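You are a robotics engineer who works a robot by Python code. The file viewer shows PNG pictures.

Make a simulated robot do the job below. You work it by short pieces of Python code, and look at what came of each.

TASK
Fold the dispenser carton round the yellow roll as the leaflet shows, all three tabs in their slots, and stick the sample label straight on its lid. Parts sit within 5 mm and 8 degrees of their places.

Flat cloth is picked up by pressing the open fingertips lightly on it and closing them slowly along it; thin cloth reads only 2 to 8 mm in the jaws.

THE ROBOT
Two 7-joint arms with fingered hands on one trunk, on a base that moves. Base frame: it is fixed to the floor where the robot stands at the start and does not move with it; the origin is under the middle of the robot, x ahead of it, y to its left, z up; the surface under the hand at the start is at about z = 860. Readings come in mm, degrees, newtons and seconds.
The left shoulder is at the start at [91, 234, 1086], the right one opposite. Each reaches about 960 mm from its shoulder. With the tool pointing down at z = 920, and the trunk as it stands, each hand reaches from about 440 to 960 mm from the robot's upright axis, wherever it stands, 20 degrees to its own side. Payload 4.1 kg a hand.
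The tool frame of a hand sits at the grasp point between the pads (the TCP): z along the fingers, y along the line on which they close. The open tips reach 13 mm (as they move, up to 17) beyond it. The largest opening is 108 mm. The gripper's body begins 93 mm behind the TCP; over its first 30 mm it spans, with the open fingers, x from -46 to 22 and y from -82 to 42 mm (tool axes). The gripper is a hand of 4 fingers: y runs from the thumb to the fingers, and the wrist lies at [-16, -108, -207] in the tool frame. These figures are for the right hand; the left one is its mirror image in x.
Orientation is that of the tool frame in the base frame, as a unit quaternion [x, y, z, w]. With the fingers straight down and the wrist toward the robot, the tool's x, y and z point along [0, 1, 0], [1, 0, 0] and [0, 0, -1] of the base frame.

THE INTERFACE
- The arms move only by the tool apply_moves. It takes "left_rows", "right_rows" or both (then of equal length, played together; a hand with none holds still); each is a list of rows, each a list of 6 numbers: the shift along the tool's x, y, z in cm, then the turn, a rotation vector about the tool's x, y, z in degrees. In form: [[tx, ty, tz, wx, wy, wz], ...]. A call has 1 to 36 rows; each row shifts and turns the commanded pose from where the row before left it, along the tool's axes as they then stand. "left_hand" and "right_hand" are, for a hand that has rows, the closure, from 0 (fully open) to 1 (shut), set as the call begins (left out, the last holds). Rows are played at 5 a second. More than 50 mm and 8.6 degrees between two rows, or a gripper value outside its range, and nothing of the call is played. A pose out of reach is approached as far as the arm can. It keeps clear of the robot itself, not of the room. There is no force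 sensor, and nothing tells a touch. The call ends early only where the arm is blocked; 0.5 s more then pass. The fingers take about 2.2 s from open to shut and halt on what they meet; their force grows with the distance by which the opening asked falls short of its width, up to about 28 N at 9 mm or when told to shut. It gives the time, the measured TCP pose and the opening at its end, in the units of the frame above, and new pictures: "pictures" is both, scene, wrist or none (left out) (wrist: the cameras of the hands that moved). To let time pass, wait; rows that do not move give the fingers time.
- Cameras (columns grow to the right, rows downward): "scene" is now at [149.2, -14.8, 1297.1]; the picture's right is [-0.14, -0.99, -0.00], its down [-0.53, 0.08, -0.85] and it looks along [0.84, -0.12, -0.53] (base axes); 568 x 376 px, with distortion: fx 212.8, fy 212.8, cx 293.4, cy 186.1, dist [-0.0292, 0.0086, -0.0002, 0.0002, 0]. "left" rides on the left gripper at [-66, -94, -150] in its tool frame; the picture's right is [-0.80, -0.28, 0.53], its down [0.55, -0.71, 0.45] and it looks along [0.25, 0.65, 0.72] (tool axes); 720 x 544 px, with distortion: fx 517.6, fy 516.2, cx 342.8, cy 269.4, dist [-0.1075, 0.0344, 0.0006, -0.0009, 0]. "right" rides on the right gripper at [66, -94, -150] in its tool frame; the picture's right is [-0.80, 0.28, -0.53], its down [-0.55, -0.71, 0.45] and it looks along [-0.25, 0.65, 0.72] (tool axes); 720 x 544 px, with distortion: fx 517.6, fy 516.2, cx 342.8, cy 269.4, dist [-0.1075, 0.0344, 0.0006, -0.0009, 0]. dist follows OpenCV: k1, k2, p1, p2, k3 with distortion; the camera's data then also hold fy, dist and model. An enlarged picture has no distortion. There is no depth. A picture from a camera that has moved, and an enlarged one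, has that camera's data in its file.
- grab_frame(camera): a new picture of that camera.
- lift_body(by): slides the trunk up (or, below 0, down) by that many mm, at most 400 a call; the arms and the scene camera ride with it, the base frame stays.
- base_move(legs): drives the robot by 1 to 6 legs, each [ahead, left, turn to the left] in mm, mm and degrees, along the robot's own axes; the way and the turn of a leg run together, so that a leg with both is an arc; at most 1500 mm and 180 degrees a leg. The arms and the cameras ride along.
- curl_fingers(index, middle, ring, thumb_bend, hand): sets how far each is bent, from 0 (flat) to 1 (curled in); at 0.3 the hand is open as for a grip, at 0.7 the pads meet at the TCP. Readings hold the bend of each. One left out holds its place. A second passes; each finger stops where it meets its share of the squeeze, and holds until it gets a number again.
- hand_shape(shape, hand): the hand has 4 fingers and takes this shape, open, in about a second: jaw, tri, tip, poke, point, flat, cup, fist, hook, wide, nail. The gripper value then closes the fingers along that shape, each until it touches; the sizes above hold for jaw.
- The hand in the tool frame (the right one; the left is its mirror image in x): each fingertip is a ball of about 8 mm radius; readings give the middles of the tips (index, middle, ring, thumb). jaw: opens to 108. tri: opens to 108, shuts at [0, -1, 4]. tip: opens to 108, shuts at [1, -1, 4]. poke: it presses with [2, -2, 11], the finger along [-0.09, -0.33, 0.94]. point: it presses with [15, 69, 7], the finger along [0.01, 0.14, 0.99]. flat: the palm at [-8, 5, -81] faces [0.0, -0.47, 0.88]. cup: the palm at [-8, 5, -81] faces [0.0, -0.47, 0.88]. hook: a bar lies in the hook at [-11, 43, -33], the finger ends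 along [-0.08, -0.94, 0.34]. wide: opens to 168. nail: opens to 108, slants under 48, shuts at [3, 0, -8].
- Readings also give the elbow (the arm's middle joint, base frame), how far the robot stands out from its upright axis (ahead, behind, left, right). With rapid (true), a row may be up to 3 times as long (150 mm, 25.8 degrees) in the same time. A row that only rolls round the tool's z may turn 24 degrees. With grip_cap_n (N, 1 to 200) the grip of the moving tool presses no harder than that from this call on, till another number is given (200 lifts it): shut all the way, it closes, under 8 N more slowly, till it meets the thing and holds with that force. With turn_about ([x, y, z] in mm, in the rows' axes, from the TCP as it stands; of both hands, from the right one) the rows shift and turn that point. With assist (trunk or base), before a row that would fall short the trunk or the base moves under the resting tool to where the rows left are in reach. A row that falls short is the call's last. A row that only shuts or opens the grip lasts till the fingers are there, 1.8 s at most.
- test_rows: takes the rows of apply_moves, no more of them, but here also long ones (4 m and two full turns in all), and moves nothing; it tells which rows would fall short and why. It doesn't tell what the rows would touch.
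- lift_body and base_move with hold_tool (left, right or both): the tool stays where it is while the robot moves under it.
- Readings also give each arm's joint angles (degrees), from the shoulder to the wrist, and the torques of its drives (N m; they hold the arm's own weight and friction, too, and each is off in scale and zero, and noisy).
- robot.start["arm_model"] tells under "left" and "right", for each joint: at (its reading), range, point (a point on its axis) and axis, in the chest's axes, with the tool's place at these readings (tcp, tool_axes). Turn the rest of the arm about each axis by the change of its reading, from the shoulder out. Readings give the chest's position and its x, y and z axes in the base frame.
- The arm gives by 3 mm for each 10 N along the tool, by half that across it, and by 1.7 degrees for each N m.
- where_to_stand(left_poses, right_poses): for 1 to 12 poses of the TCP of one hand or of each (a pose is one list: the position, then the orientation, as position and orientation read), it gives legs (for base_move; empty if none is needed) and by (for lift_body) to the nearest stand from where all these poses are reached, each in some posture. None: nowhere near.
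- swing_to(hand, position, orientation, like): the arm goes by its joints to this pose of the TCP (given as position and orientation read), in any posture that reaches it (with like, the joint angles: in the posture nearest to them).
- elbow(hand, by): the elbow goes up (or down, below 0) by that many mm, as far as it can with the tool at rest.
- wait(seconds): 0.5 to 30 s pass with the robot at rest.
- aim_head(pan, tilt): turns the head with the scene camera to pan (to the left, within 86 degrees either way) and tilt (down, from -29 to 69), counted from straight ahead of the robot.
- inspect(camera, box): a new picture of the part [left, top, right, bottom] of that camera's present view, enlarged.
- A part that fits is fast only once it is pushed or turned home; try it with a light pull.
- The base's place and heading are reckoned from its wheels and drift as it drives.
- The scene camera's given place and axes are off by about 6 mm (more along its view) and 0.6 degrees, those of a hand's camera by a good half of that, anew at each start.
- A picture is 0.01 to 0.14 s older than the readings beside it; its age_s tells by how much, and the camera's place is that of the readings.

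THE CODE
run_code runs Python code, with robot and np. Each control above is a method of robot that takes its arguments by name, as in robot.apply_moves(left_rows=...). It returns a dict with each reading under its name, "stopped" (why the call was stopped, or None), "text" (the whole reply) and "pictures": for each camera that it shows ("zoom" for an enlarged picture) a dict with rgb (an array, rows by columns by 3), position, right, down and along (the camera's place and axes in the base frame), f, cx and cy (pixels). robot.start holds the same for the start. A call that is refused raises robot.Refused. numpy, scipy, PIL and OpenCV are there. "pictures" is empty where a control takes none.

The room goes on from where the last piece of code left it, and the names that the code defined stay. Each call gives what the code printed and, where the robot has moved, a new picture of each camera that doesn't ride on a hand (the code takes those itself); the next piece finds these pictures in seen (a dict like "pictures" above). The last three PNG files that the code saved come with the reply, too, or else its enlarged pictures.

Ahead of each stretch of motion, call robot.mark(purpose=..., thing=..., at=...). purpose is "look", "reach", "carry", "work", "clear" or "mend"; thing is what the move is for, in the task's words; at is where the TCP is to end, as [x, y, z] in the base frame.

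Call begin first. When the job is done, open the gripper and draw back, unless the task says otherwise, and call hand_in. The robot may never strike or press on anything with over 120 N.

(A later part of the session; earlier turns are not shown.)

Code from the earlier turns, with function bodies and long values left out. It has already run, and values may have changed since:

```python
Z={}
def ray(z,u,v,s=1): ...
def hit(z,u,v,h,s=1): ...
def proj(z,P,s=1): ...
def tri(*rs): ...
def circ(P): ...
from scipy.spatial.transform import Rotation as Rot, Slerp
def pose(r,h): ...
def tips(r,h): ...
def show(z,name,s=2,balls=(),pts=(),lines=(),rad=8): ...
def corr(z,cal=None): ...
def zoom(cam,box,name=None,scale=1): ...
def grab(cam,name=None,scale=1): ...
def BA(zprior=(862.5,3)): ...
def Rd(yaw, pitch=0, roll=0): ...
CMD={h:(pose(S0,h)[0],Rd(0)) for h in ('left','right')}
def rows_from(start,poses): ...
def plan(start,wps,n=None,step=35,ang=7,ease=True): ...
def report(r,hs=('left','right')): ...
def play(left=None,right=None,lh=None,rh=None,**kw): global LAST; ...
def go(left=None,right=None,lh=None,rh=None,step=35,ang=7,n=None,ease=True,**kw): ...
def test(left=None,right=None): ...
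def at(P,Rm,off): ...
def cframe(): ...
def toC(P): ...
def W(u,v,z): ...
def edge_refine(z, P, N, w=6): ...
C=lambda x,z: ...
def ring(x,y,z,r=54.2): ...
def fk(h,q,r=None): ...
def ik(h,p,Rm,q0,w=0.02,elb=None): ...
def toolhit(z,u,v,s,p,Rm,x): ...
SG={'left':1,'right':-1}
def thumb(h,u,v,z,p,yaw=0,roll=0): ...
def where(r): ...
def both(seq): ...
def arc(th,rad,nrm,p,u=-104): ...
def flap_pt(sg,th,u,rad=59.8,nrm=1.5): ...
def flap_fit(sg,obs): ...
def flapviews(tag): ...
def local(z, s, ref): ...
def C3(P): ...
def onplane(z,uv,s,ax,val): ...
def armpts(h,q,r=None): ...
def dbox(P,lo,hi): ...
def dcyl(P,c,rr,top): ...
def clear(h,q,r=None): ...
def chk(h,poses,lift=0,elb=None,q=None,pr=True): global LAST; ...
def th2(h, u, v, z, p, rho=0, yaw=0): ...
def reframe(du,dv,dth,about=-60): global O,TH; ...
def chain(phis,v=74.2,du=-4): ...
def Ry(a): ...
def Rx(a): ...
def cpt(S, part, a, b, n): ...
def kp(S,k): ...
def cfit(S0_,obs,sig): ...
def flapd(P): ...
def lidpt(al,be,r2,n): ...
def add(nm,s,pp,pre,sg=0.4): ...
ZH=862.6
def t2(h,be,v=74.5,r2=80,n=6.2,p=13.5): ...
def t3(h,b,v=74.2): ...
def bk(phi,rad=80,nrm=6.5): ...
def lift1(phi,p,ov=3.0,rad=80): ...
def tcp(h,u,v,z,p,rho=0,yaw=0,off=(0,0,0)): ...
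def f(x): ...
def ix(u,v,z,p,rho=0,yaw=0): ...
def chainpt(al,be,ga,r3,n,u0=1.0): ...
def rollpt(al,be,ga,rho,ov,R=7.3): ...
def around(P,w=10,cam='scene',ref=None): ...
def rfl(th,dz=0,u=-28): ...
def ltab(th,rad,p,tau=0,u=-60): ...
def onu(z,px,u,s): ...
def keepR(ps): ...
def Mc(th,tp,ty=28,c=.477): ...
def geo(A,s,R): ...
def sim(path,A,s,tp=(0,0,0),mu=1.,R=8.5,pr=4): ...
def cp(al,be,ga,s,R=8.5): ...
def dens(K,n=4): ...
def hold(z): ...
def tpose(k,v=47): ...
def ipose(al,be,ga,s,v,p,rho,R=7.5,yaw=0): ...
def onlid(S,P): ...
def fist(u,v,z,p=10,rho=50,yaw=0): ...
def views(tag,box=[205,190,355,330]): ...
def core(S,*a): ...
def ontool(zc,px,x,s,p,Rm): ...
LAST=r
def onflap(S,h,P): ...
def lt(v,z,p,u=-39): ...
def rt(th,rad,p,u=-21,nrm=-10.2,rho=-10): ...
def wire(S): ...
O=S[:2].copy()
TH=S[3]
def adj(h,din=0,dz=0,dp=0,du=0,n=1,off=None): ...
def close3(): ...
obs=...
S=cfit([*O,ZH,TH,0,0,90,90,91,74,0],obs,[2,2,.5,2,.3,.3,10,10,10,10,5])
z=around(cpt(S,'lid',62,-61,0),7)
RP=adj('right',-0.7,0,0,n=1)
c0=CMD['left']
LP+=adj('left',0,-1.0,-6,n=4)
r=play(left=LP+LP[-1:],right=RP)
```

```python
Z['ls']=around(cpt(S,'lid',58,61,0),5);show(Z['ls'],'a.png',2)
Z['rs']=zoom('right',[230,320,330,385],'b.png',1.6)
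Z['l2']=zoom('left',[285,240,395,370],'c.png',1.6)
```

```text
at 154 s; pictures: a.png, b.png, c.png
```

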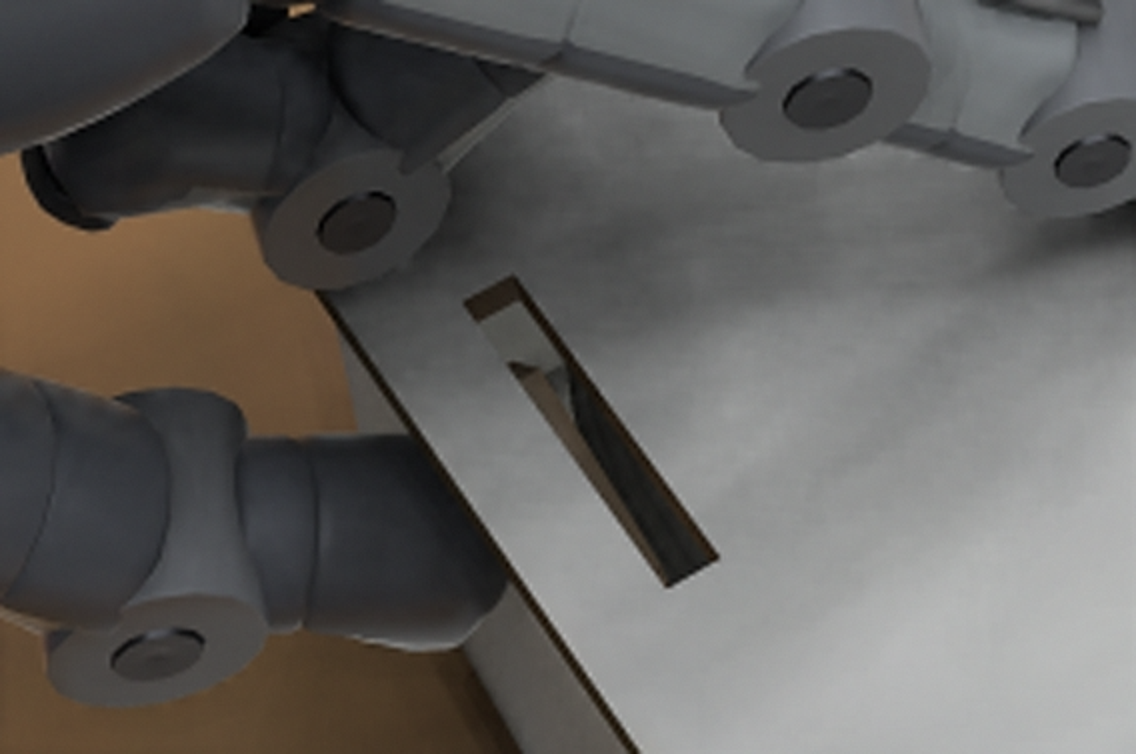

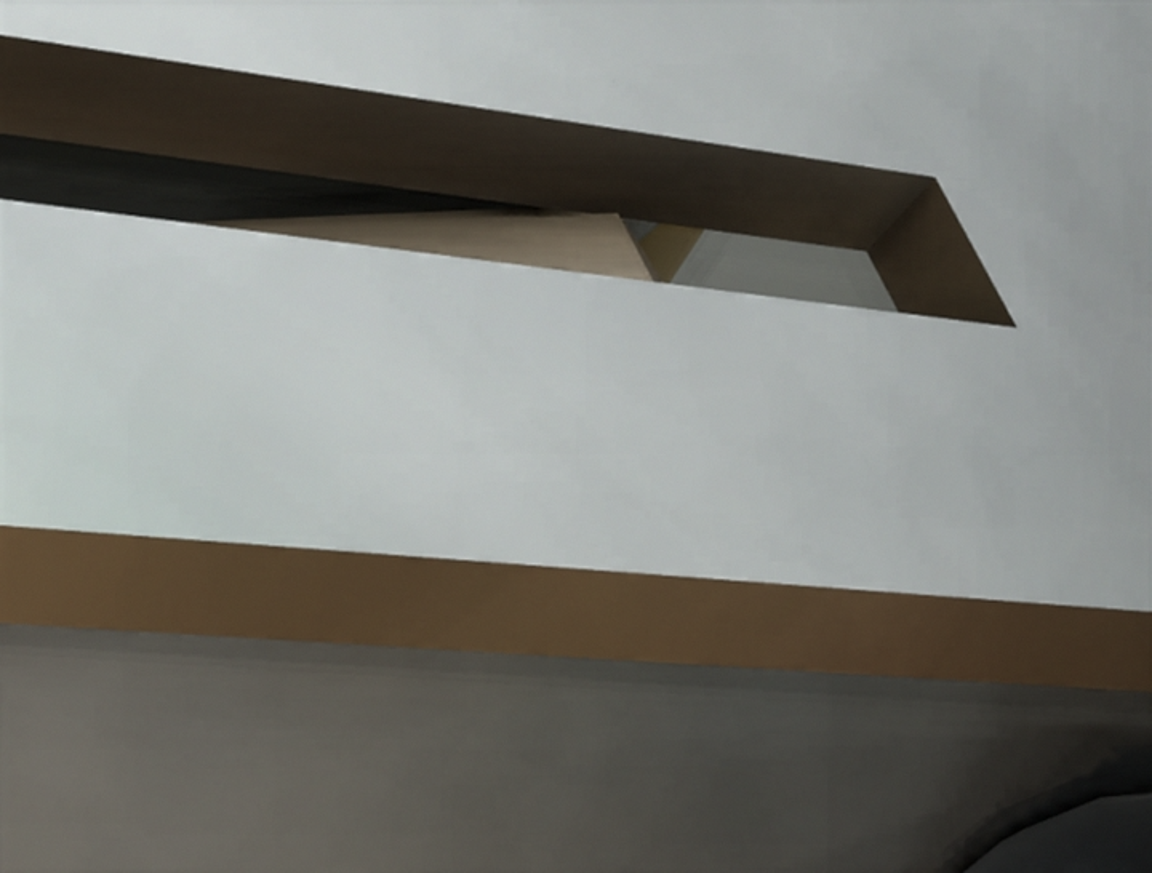

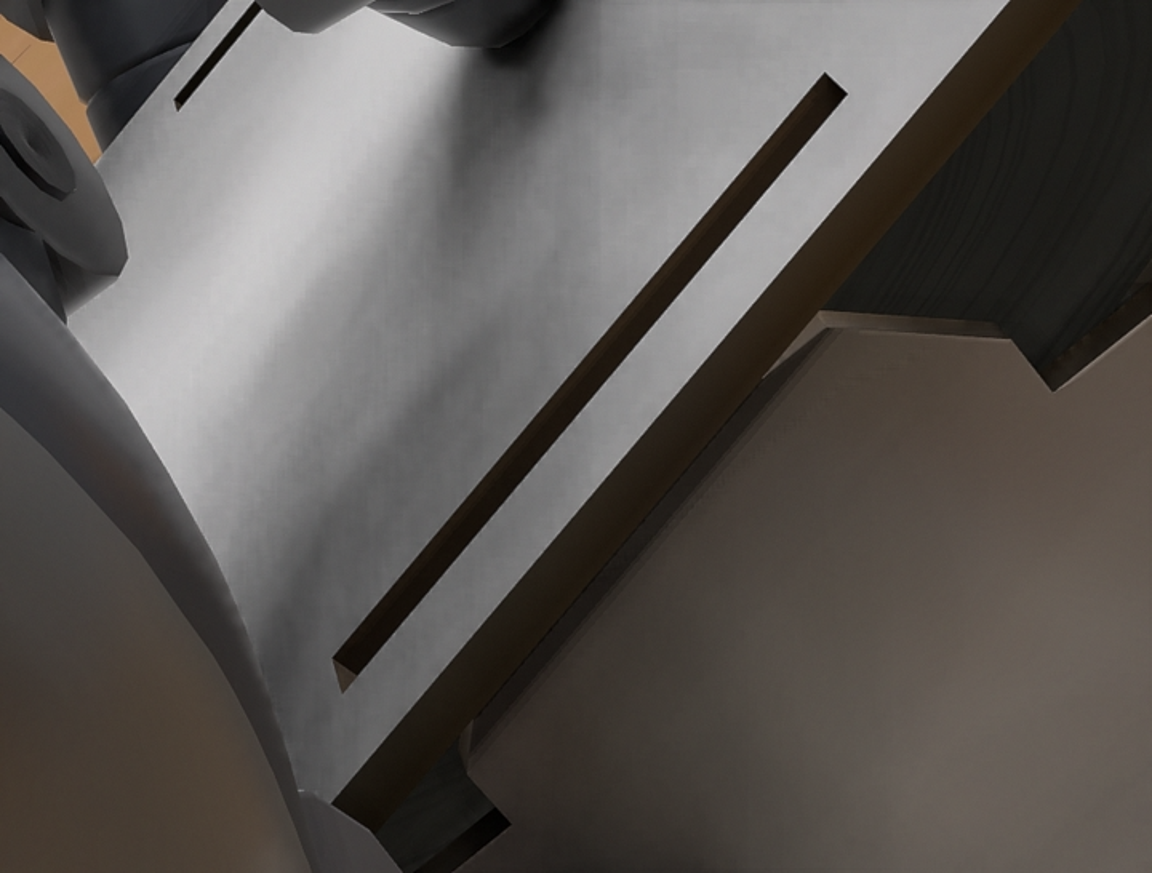

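```python
RP=adj('right',-1.1,0,0,n=2)
r=play(right=RP+RP[-1:]);where(r)
def slots():
    Z['ls']=around(cpt(S,'lid',58,61,0),5);show(Z['ls'],'a.png',2);Z['rs']=zoom('right',[190,300,350,400],'b.png',1.6);Z['zs']=zoom('scene',[232,235,332,318],'c.png',2)
slots()
```

```text
t 154.7 stopped None
right [584.  -51.7 905.1] err [-1.5  1.  -0.3] rot [-0.1 -0.1  0. ] open 40.9 q [60, 55, -73, 91, -49, 37, 122] elbow [372.0, -482.0, 1105.0]
left thumb [-41.6  70.2] 908.3 idx [-70.7   5.7] 945.1 [-0.2, -13.6, 1.6] [-13.3, 65.1, 2.5] [14.86, 4.12, 7.72, 0.26, -0.61, -0.18, 0.17]
right thumb [-23.7 -70.4] 906.7 idx [-24.4 -73.8] 962.9 [-0.2, -21.4, -9.1] [6.0, -6.1, -63.0] [23.84, 10.66, 8.9, 1.65, 1.24, -0.16, 0.41]
at 155 s; pictures: scene, a.png, b.png, c.png
```

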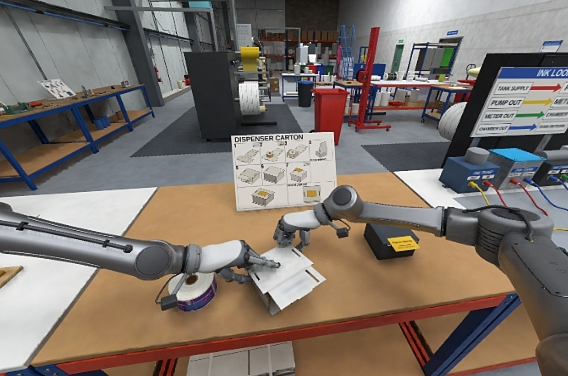

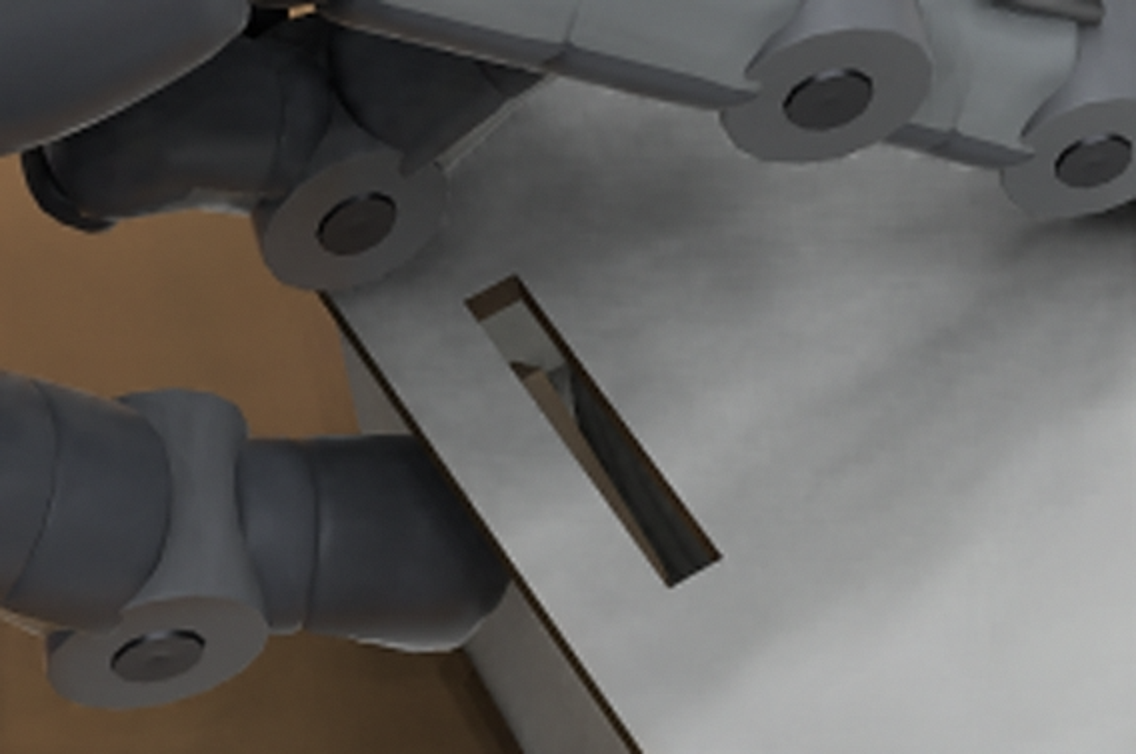

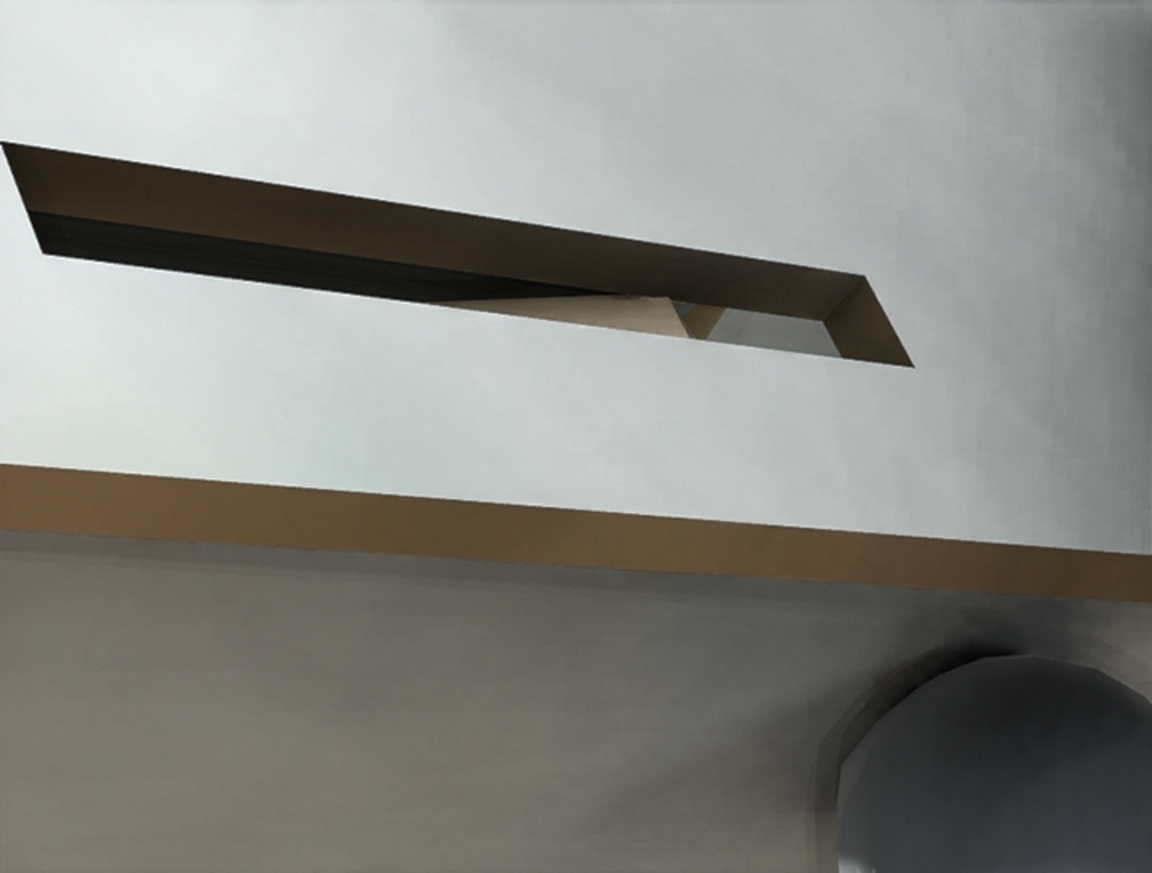

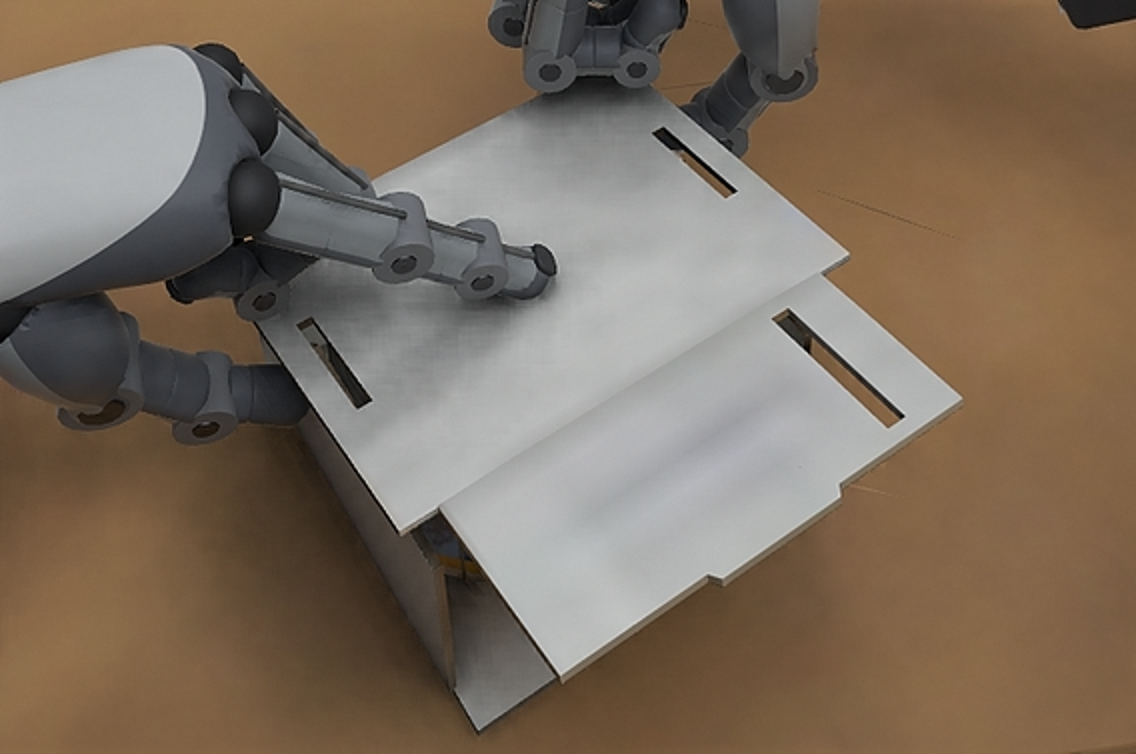

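```python
LP=adj('left',0,0,1.7,n=3)
r=play(left=LP+LP[-1:]);where(r);slots()
```

```text
t 155.8 stopped None
left [504.3  32.6 915.8] err [1.4 0.5 0.7] rot [-0.3 -0.2 -0.1] open 64.9 q [90, 63, -108, 130, 127, 10, -44] elbow [380.0, 480.0, 1257.0]
left thumb [-41.5  69.8] 907.7 idx [-70.5   5.9] 945.7 [-0.2, -13.6, 1.6] [-13.3, 65.1, 2.5] [14.77, 6.06, 9.99, -0.57, -0.85, 0.0, 0.08]
right thumb [-23.7 -71. ] 906.8 idx [-24.3 -74.4] 963.0 [-0.2, -21.4, -9.1] [6.0, -6.1, -63.0] [23.96, 9.81, 8.7, 1.88, 1.27, -0.18, 0.47]
at 156 s; pictures: scene, a.png, b.png, c.png
```

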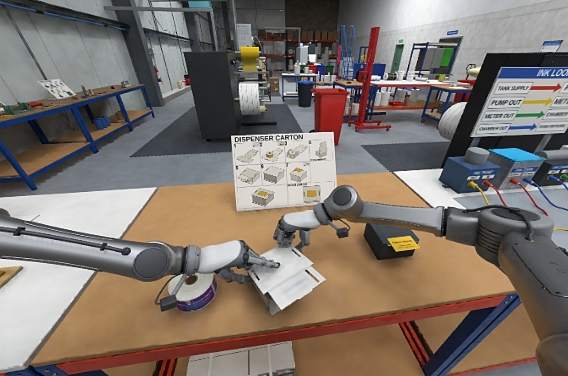

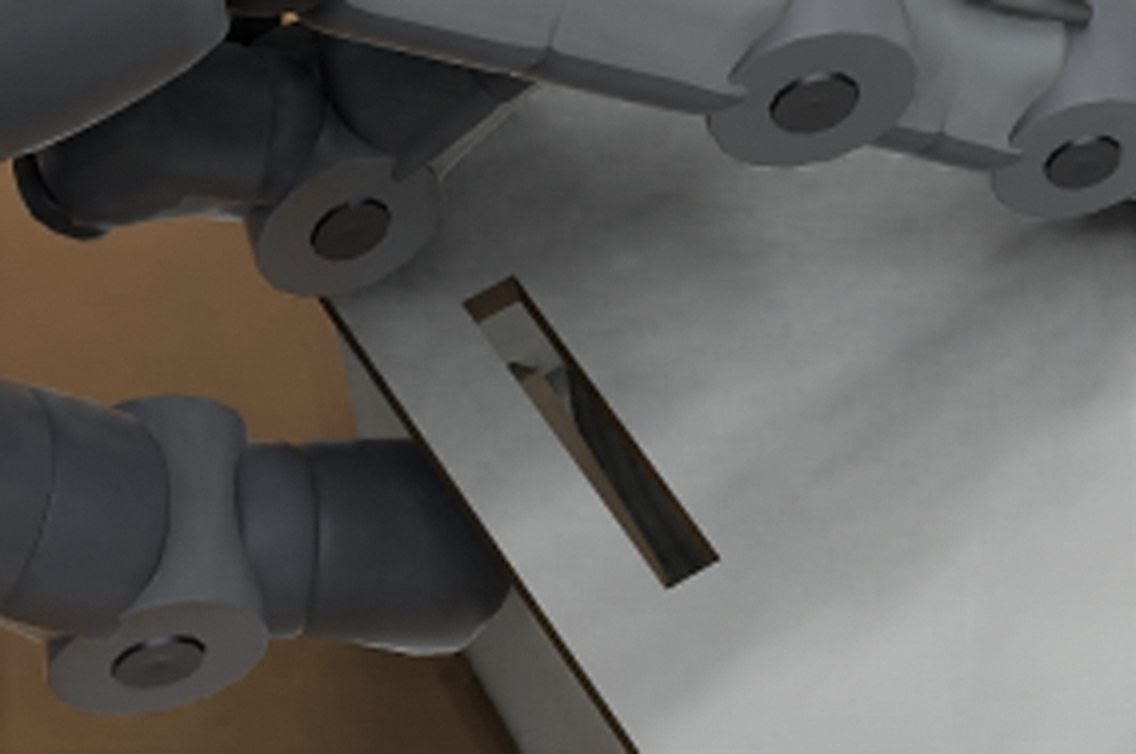

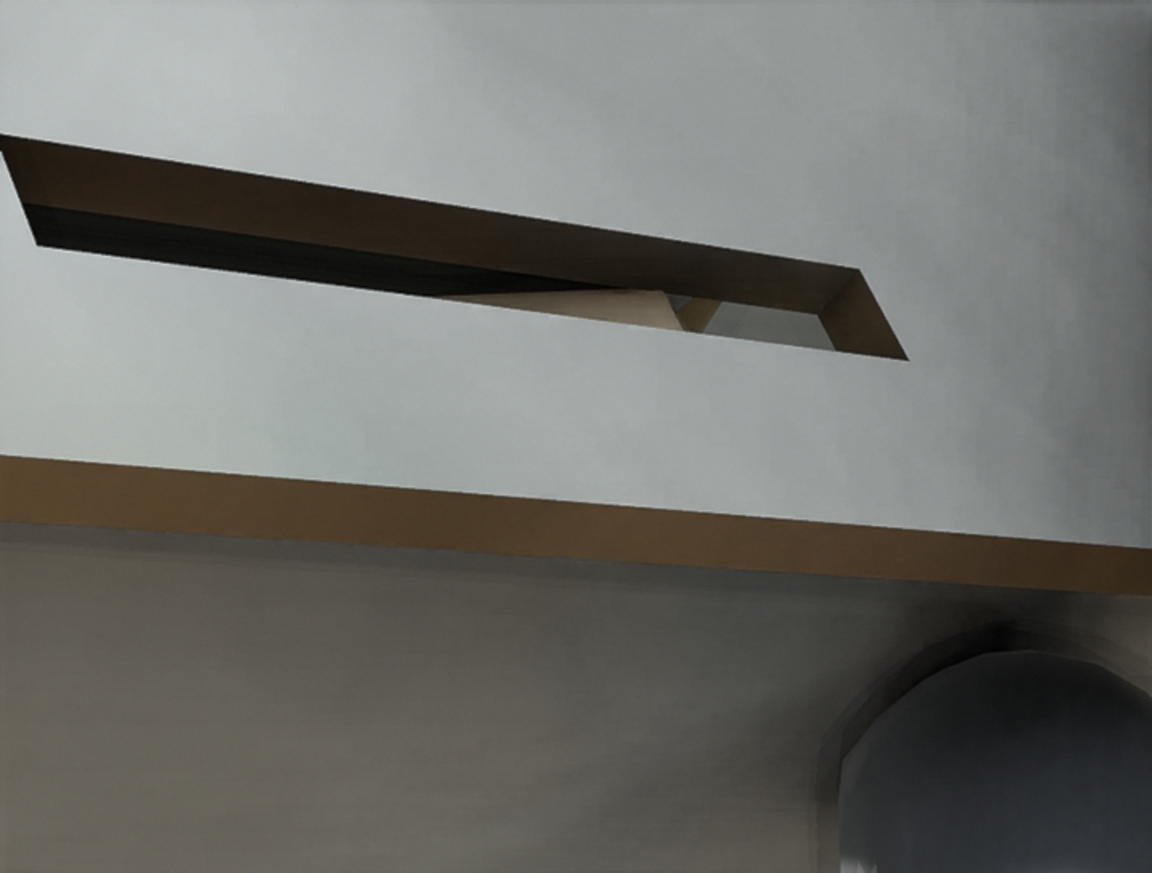

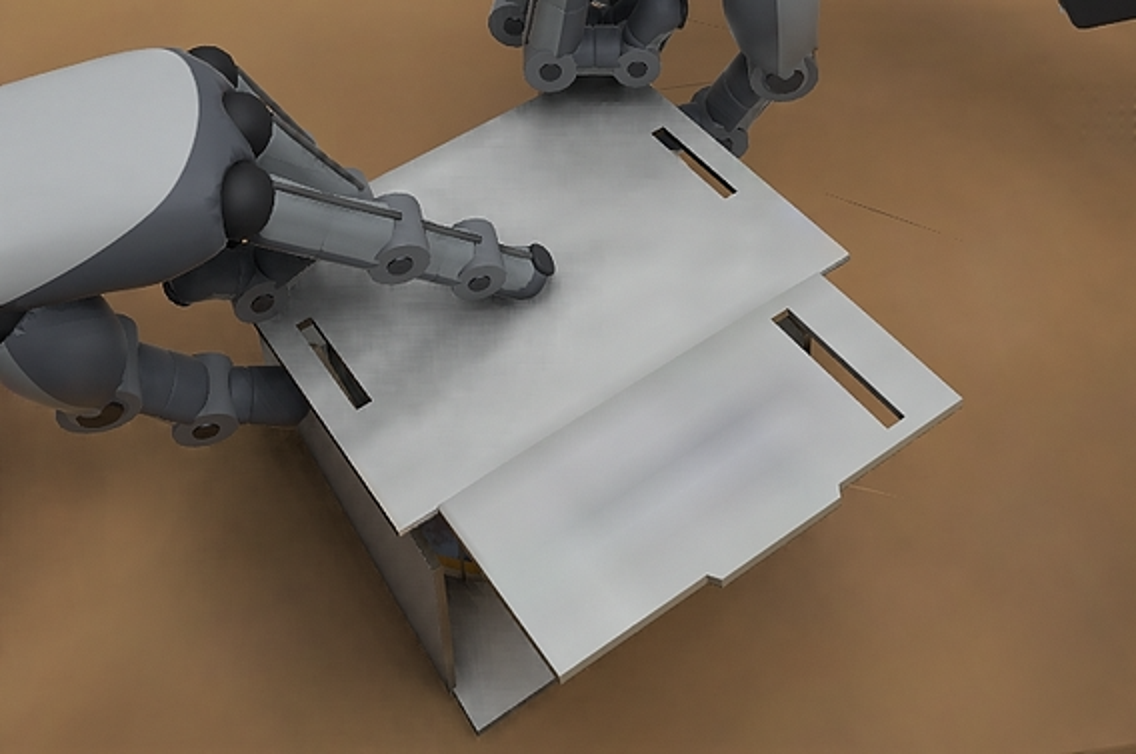

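```python
Z['zl']=zoom('left',[280,200,630,470],'a.png',1.6);Z['zr']=zoom('right',[0,180,390,430],'b.png',1.6);Z['r2']=around(cpt(S,'lid',58,-61,0),5);show(Z['r2'],'c.png',2)
```

```text
at 156 s; pictures: a.png, b.png, c.png
```

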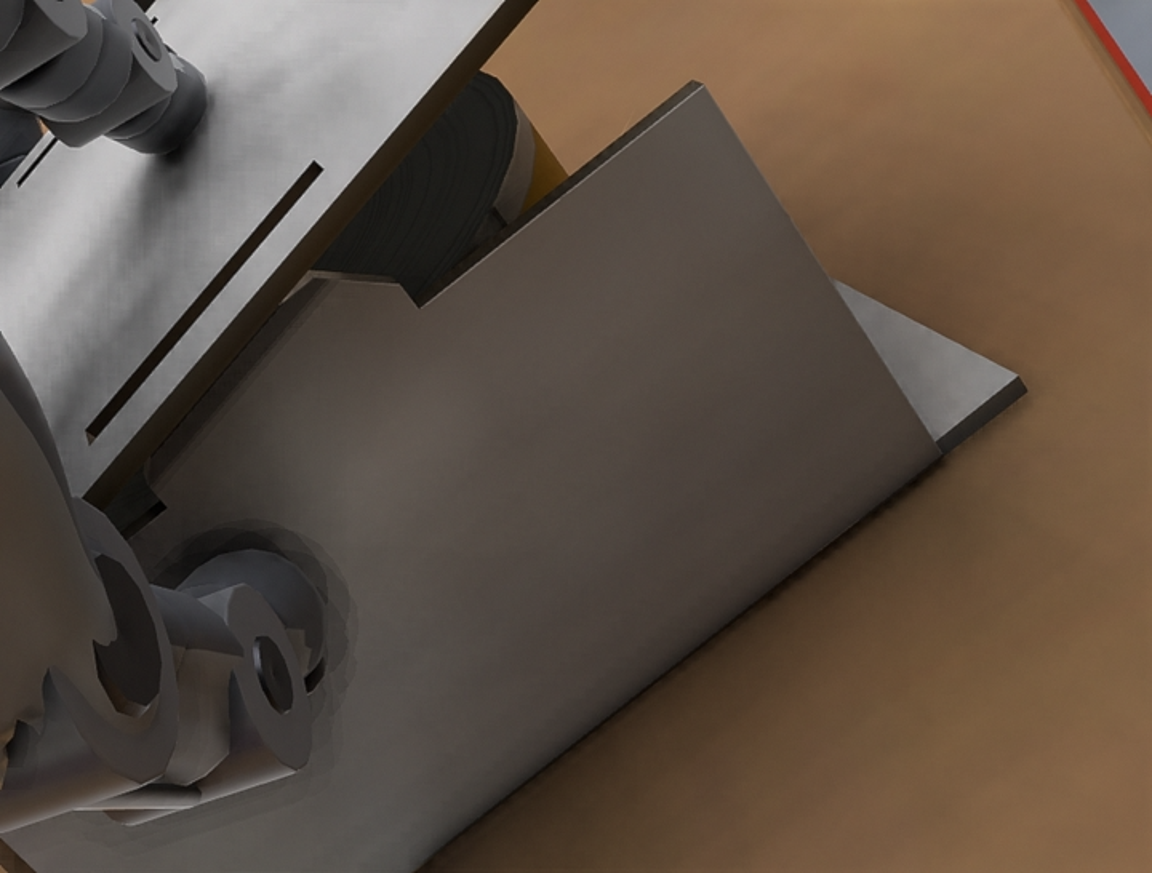

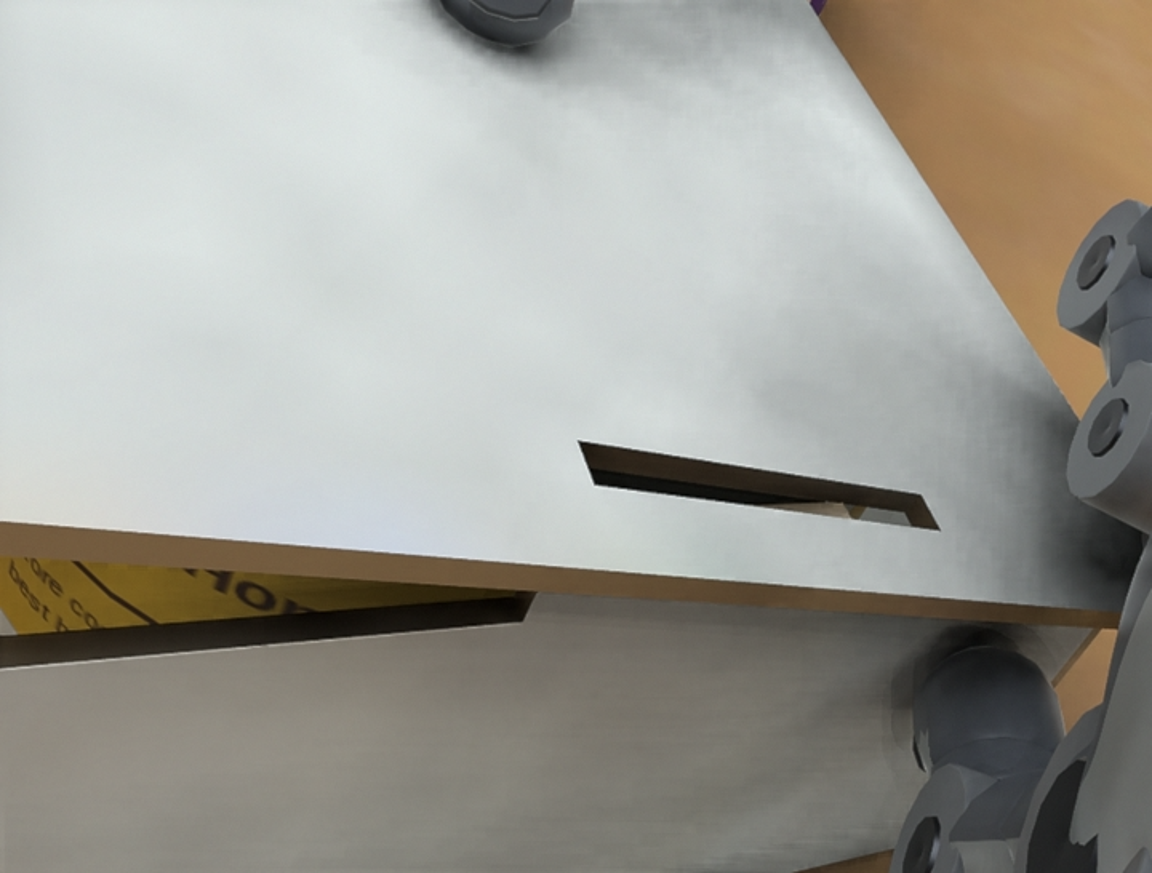

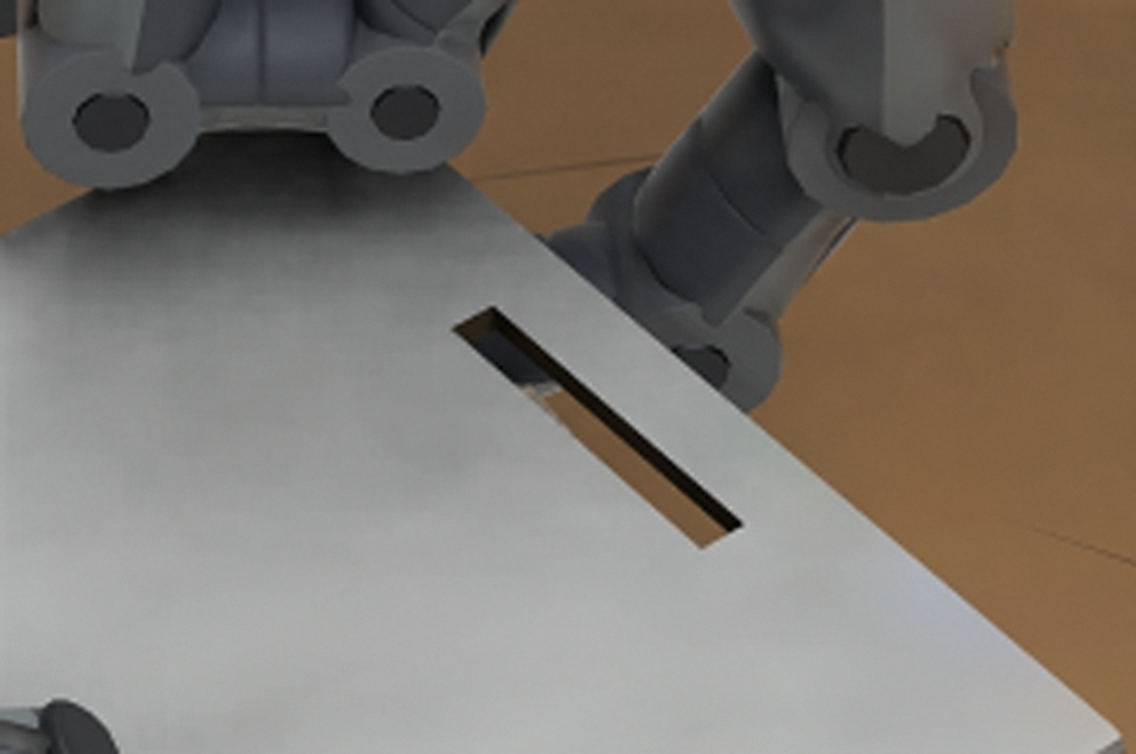

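```python
LP=adj('left',0.2,0,2.6,n=3);RP=adj('right',1.0,0,0,n=1)
r=play(left=LP+LP[-1:],right=RP);where(r)
def slots():
    Z['ls']=around(cpt(S,'lid',58,61,0),5);show(Z['ls'],'a.png',2);Z['rs']=zoom('right',[190,300,350,400],'b.png',1.6);Z['r2']=around(cpt(S,'lid',58,-61,0),5);show(Z['r2'],'c.png',2)
slots()
```

```text
t 157.1 stopped None
left [504.6  32.  915.3] err [ 1.7 -0.3 -0.2] rot [ 0.   0.2 -0.1] open 63.3 q [86, 64, -105, 131, 123, 10, -43] elbow [376.0, 486.0, 1241.0]
right [583.8 -51.7 904.7] err [-1.2  0.1 -0.7] rot [-0.1 -0.1  0. ] open 41.3 q [61, 55, -73, 91, -49, 37, 122] elbow [374.0, -483.0, 1103.0]
left thumb [-41.6  68.8] 906.8 idx [-69.5   8.2] 945.7 [-0.2, -13.6, 1.6] [-13.0, 62.6, 3.0] [16.54, 6.21, 10.74, -0.61, -0.94, 0.44, 0.28]
right thumb [-23.9 -70.3] 906.3 idx [-24.6 -73.8] 962.5 [-0.2, -21.4, -9.1] [6.0, -6.1, -63.0] [24.16, 8.54, 9.09, 2.34, 1.29, -0.17, 0.51]
at 157 s; pictures: scene, a.png, b.png, c.png
```

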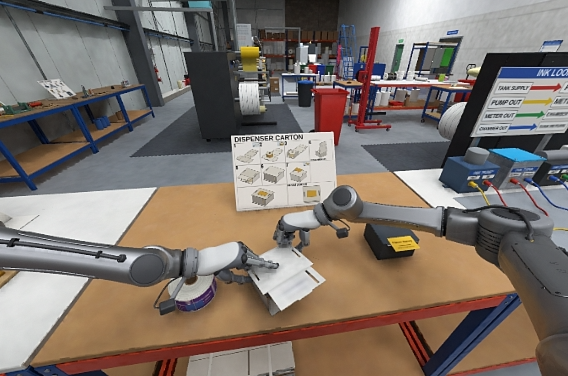

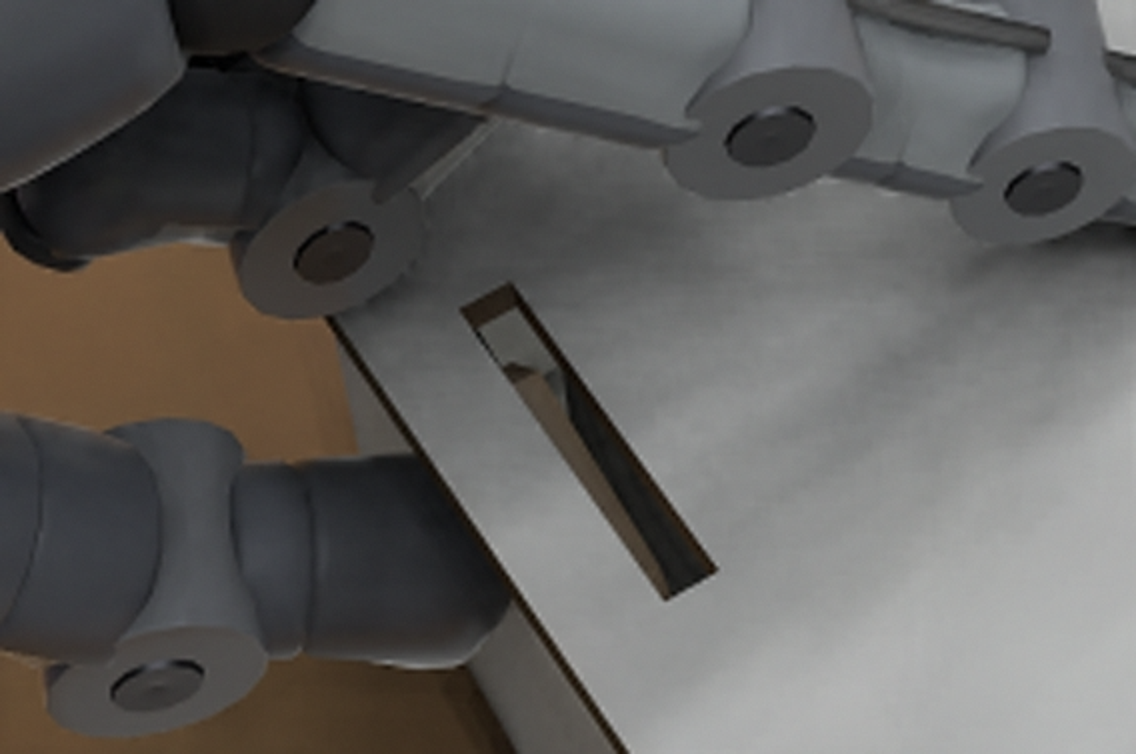

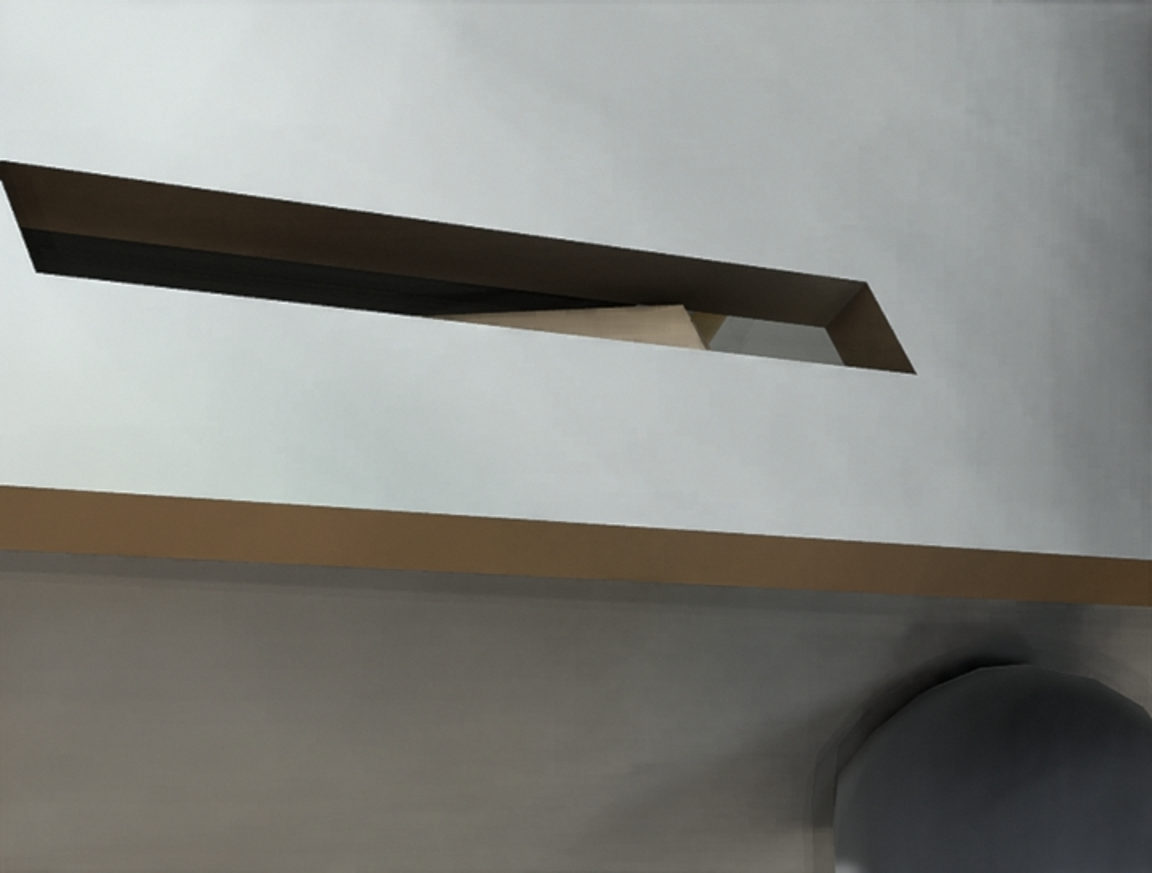

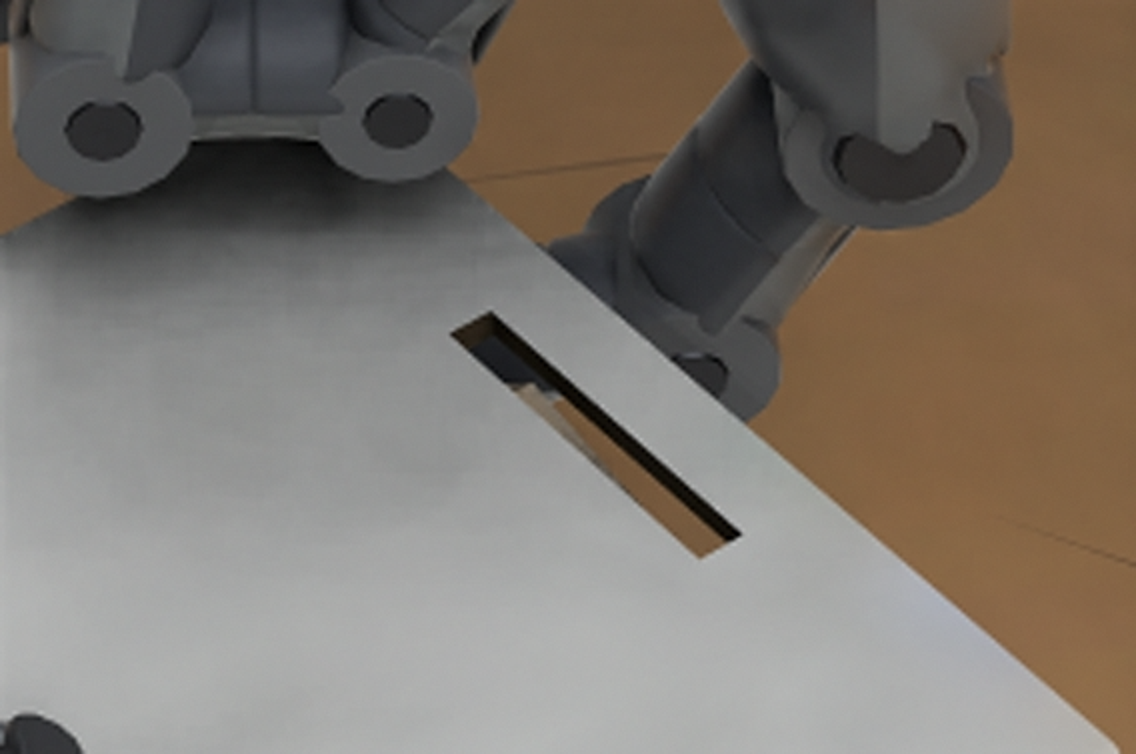

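```python
c0=CMD['left'];LP=adj('left',-0.5,0,-4.5,n=3);CMD['left']=LP[-1]
LP+=adj('left',0,-11,-7,n=5,off=(-13,62,3));CMD['left']=c0
robot.mark(purpose='work',thing='lid onto the two side tabs',at=list(LP[-1][0]))
r=play(left=LP+LP[-1:]);where(r);close3()
```

```text
t 159.0 stopped None
left [503.4  35.2 913.5] err [1.1 0.4 2.7] rot [-0.8  0.  -0. ] open 63.3 q [103, 57, -119, 130, 136, 12, -45] elbow [399.0, 430.0, 1319.0]
left thumb [-40.9  73.6] 907.1 idx [-71.3   5.6] 933.4 [-0.2, -13.6, 1.6] [-13.5, 64.2, 3.5] [15.47, 4.2, 7.83, -1.41, -0.47, -0.08, 0.14]
right thumb [-23.8 -70.4] 906.3 idx [-24.6 -73.8] 962.5 [-0.2, -21.4, -9.1] [6.0, -6.1, -63.0] [24.29, 8.95, 8.77, 2.53, 1.18, -0.1, 0.63]
at 159 s; pictures: scene, a.png, b.png, c.png
```

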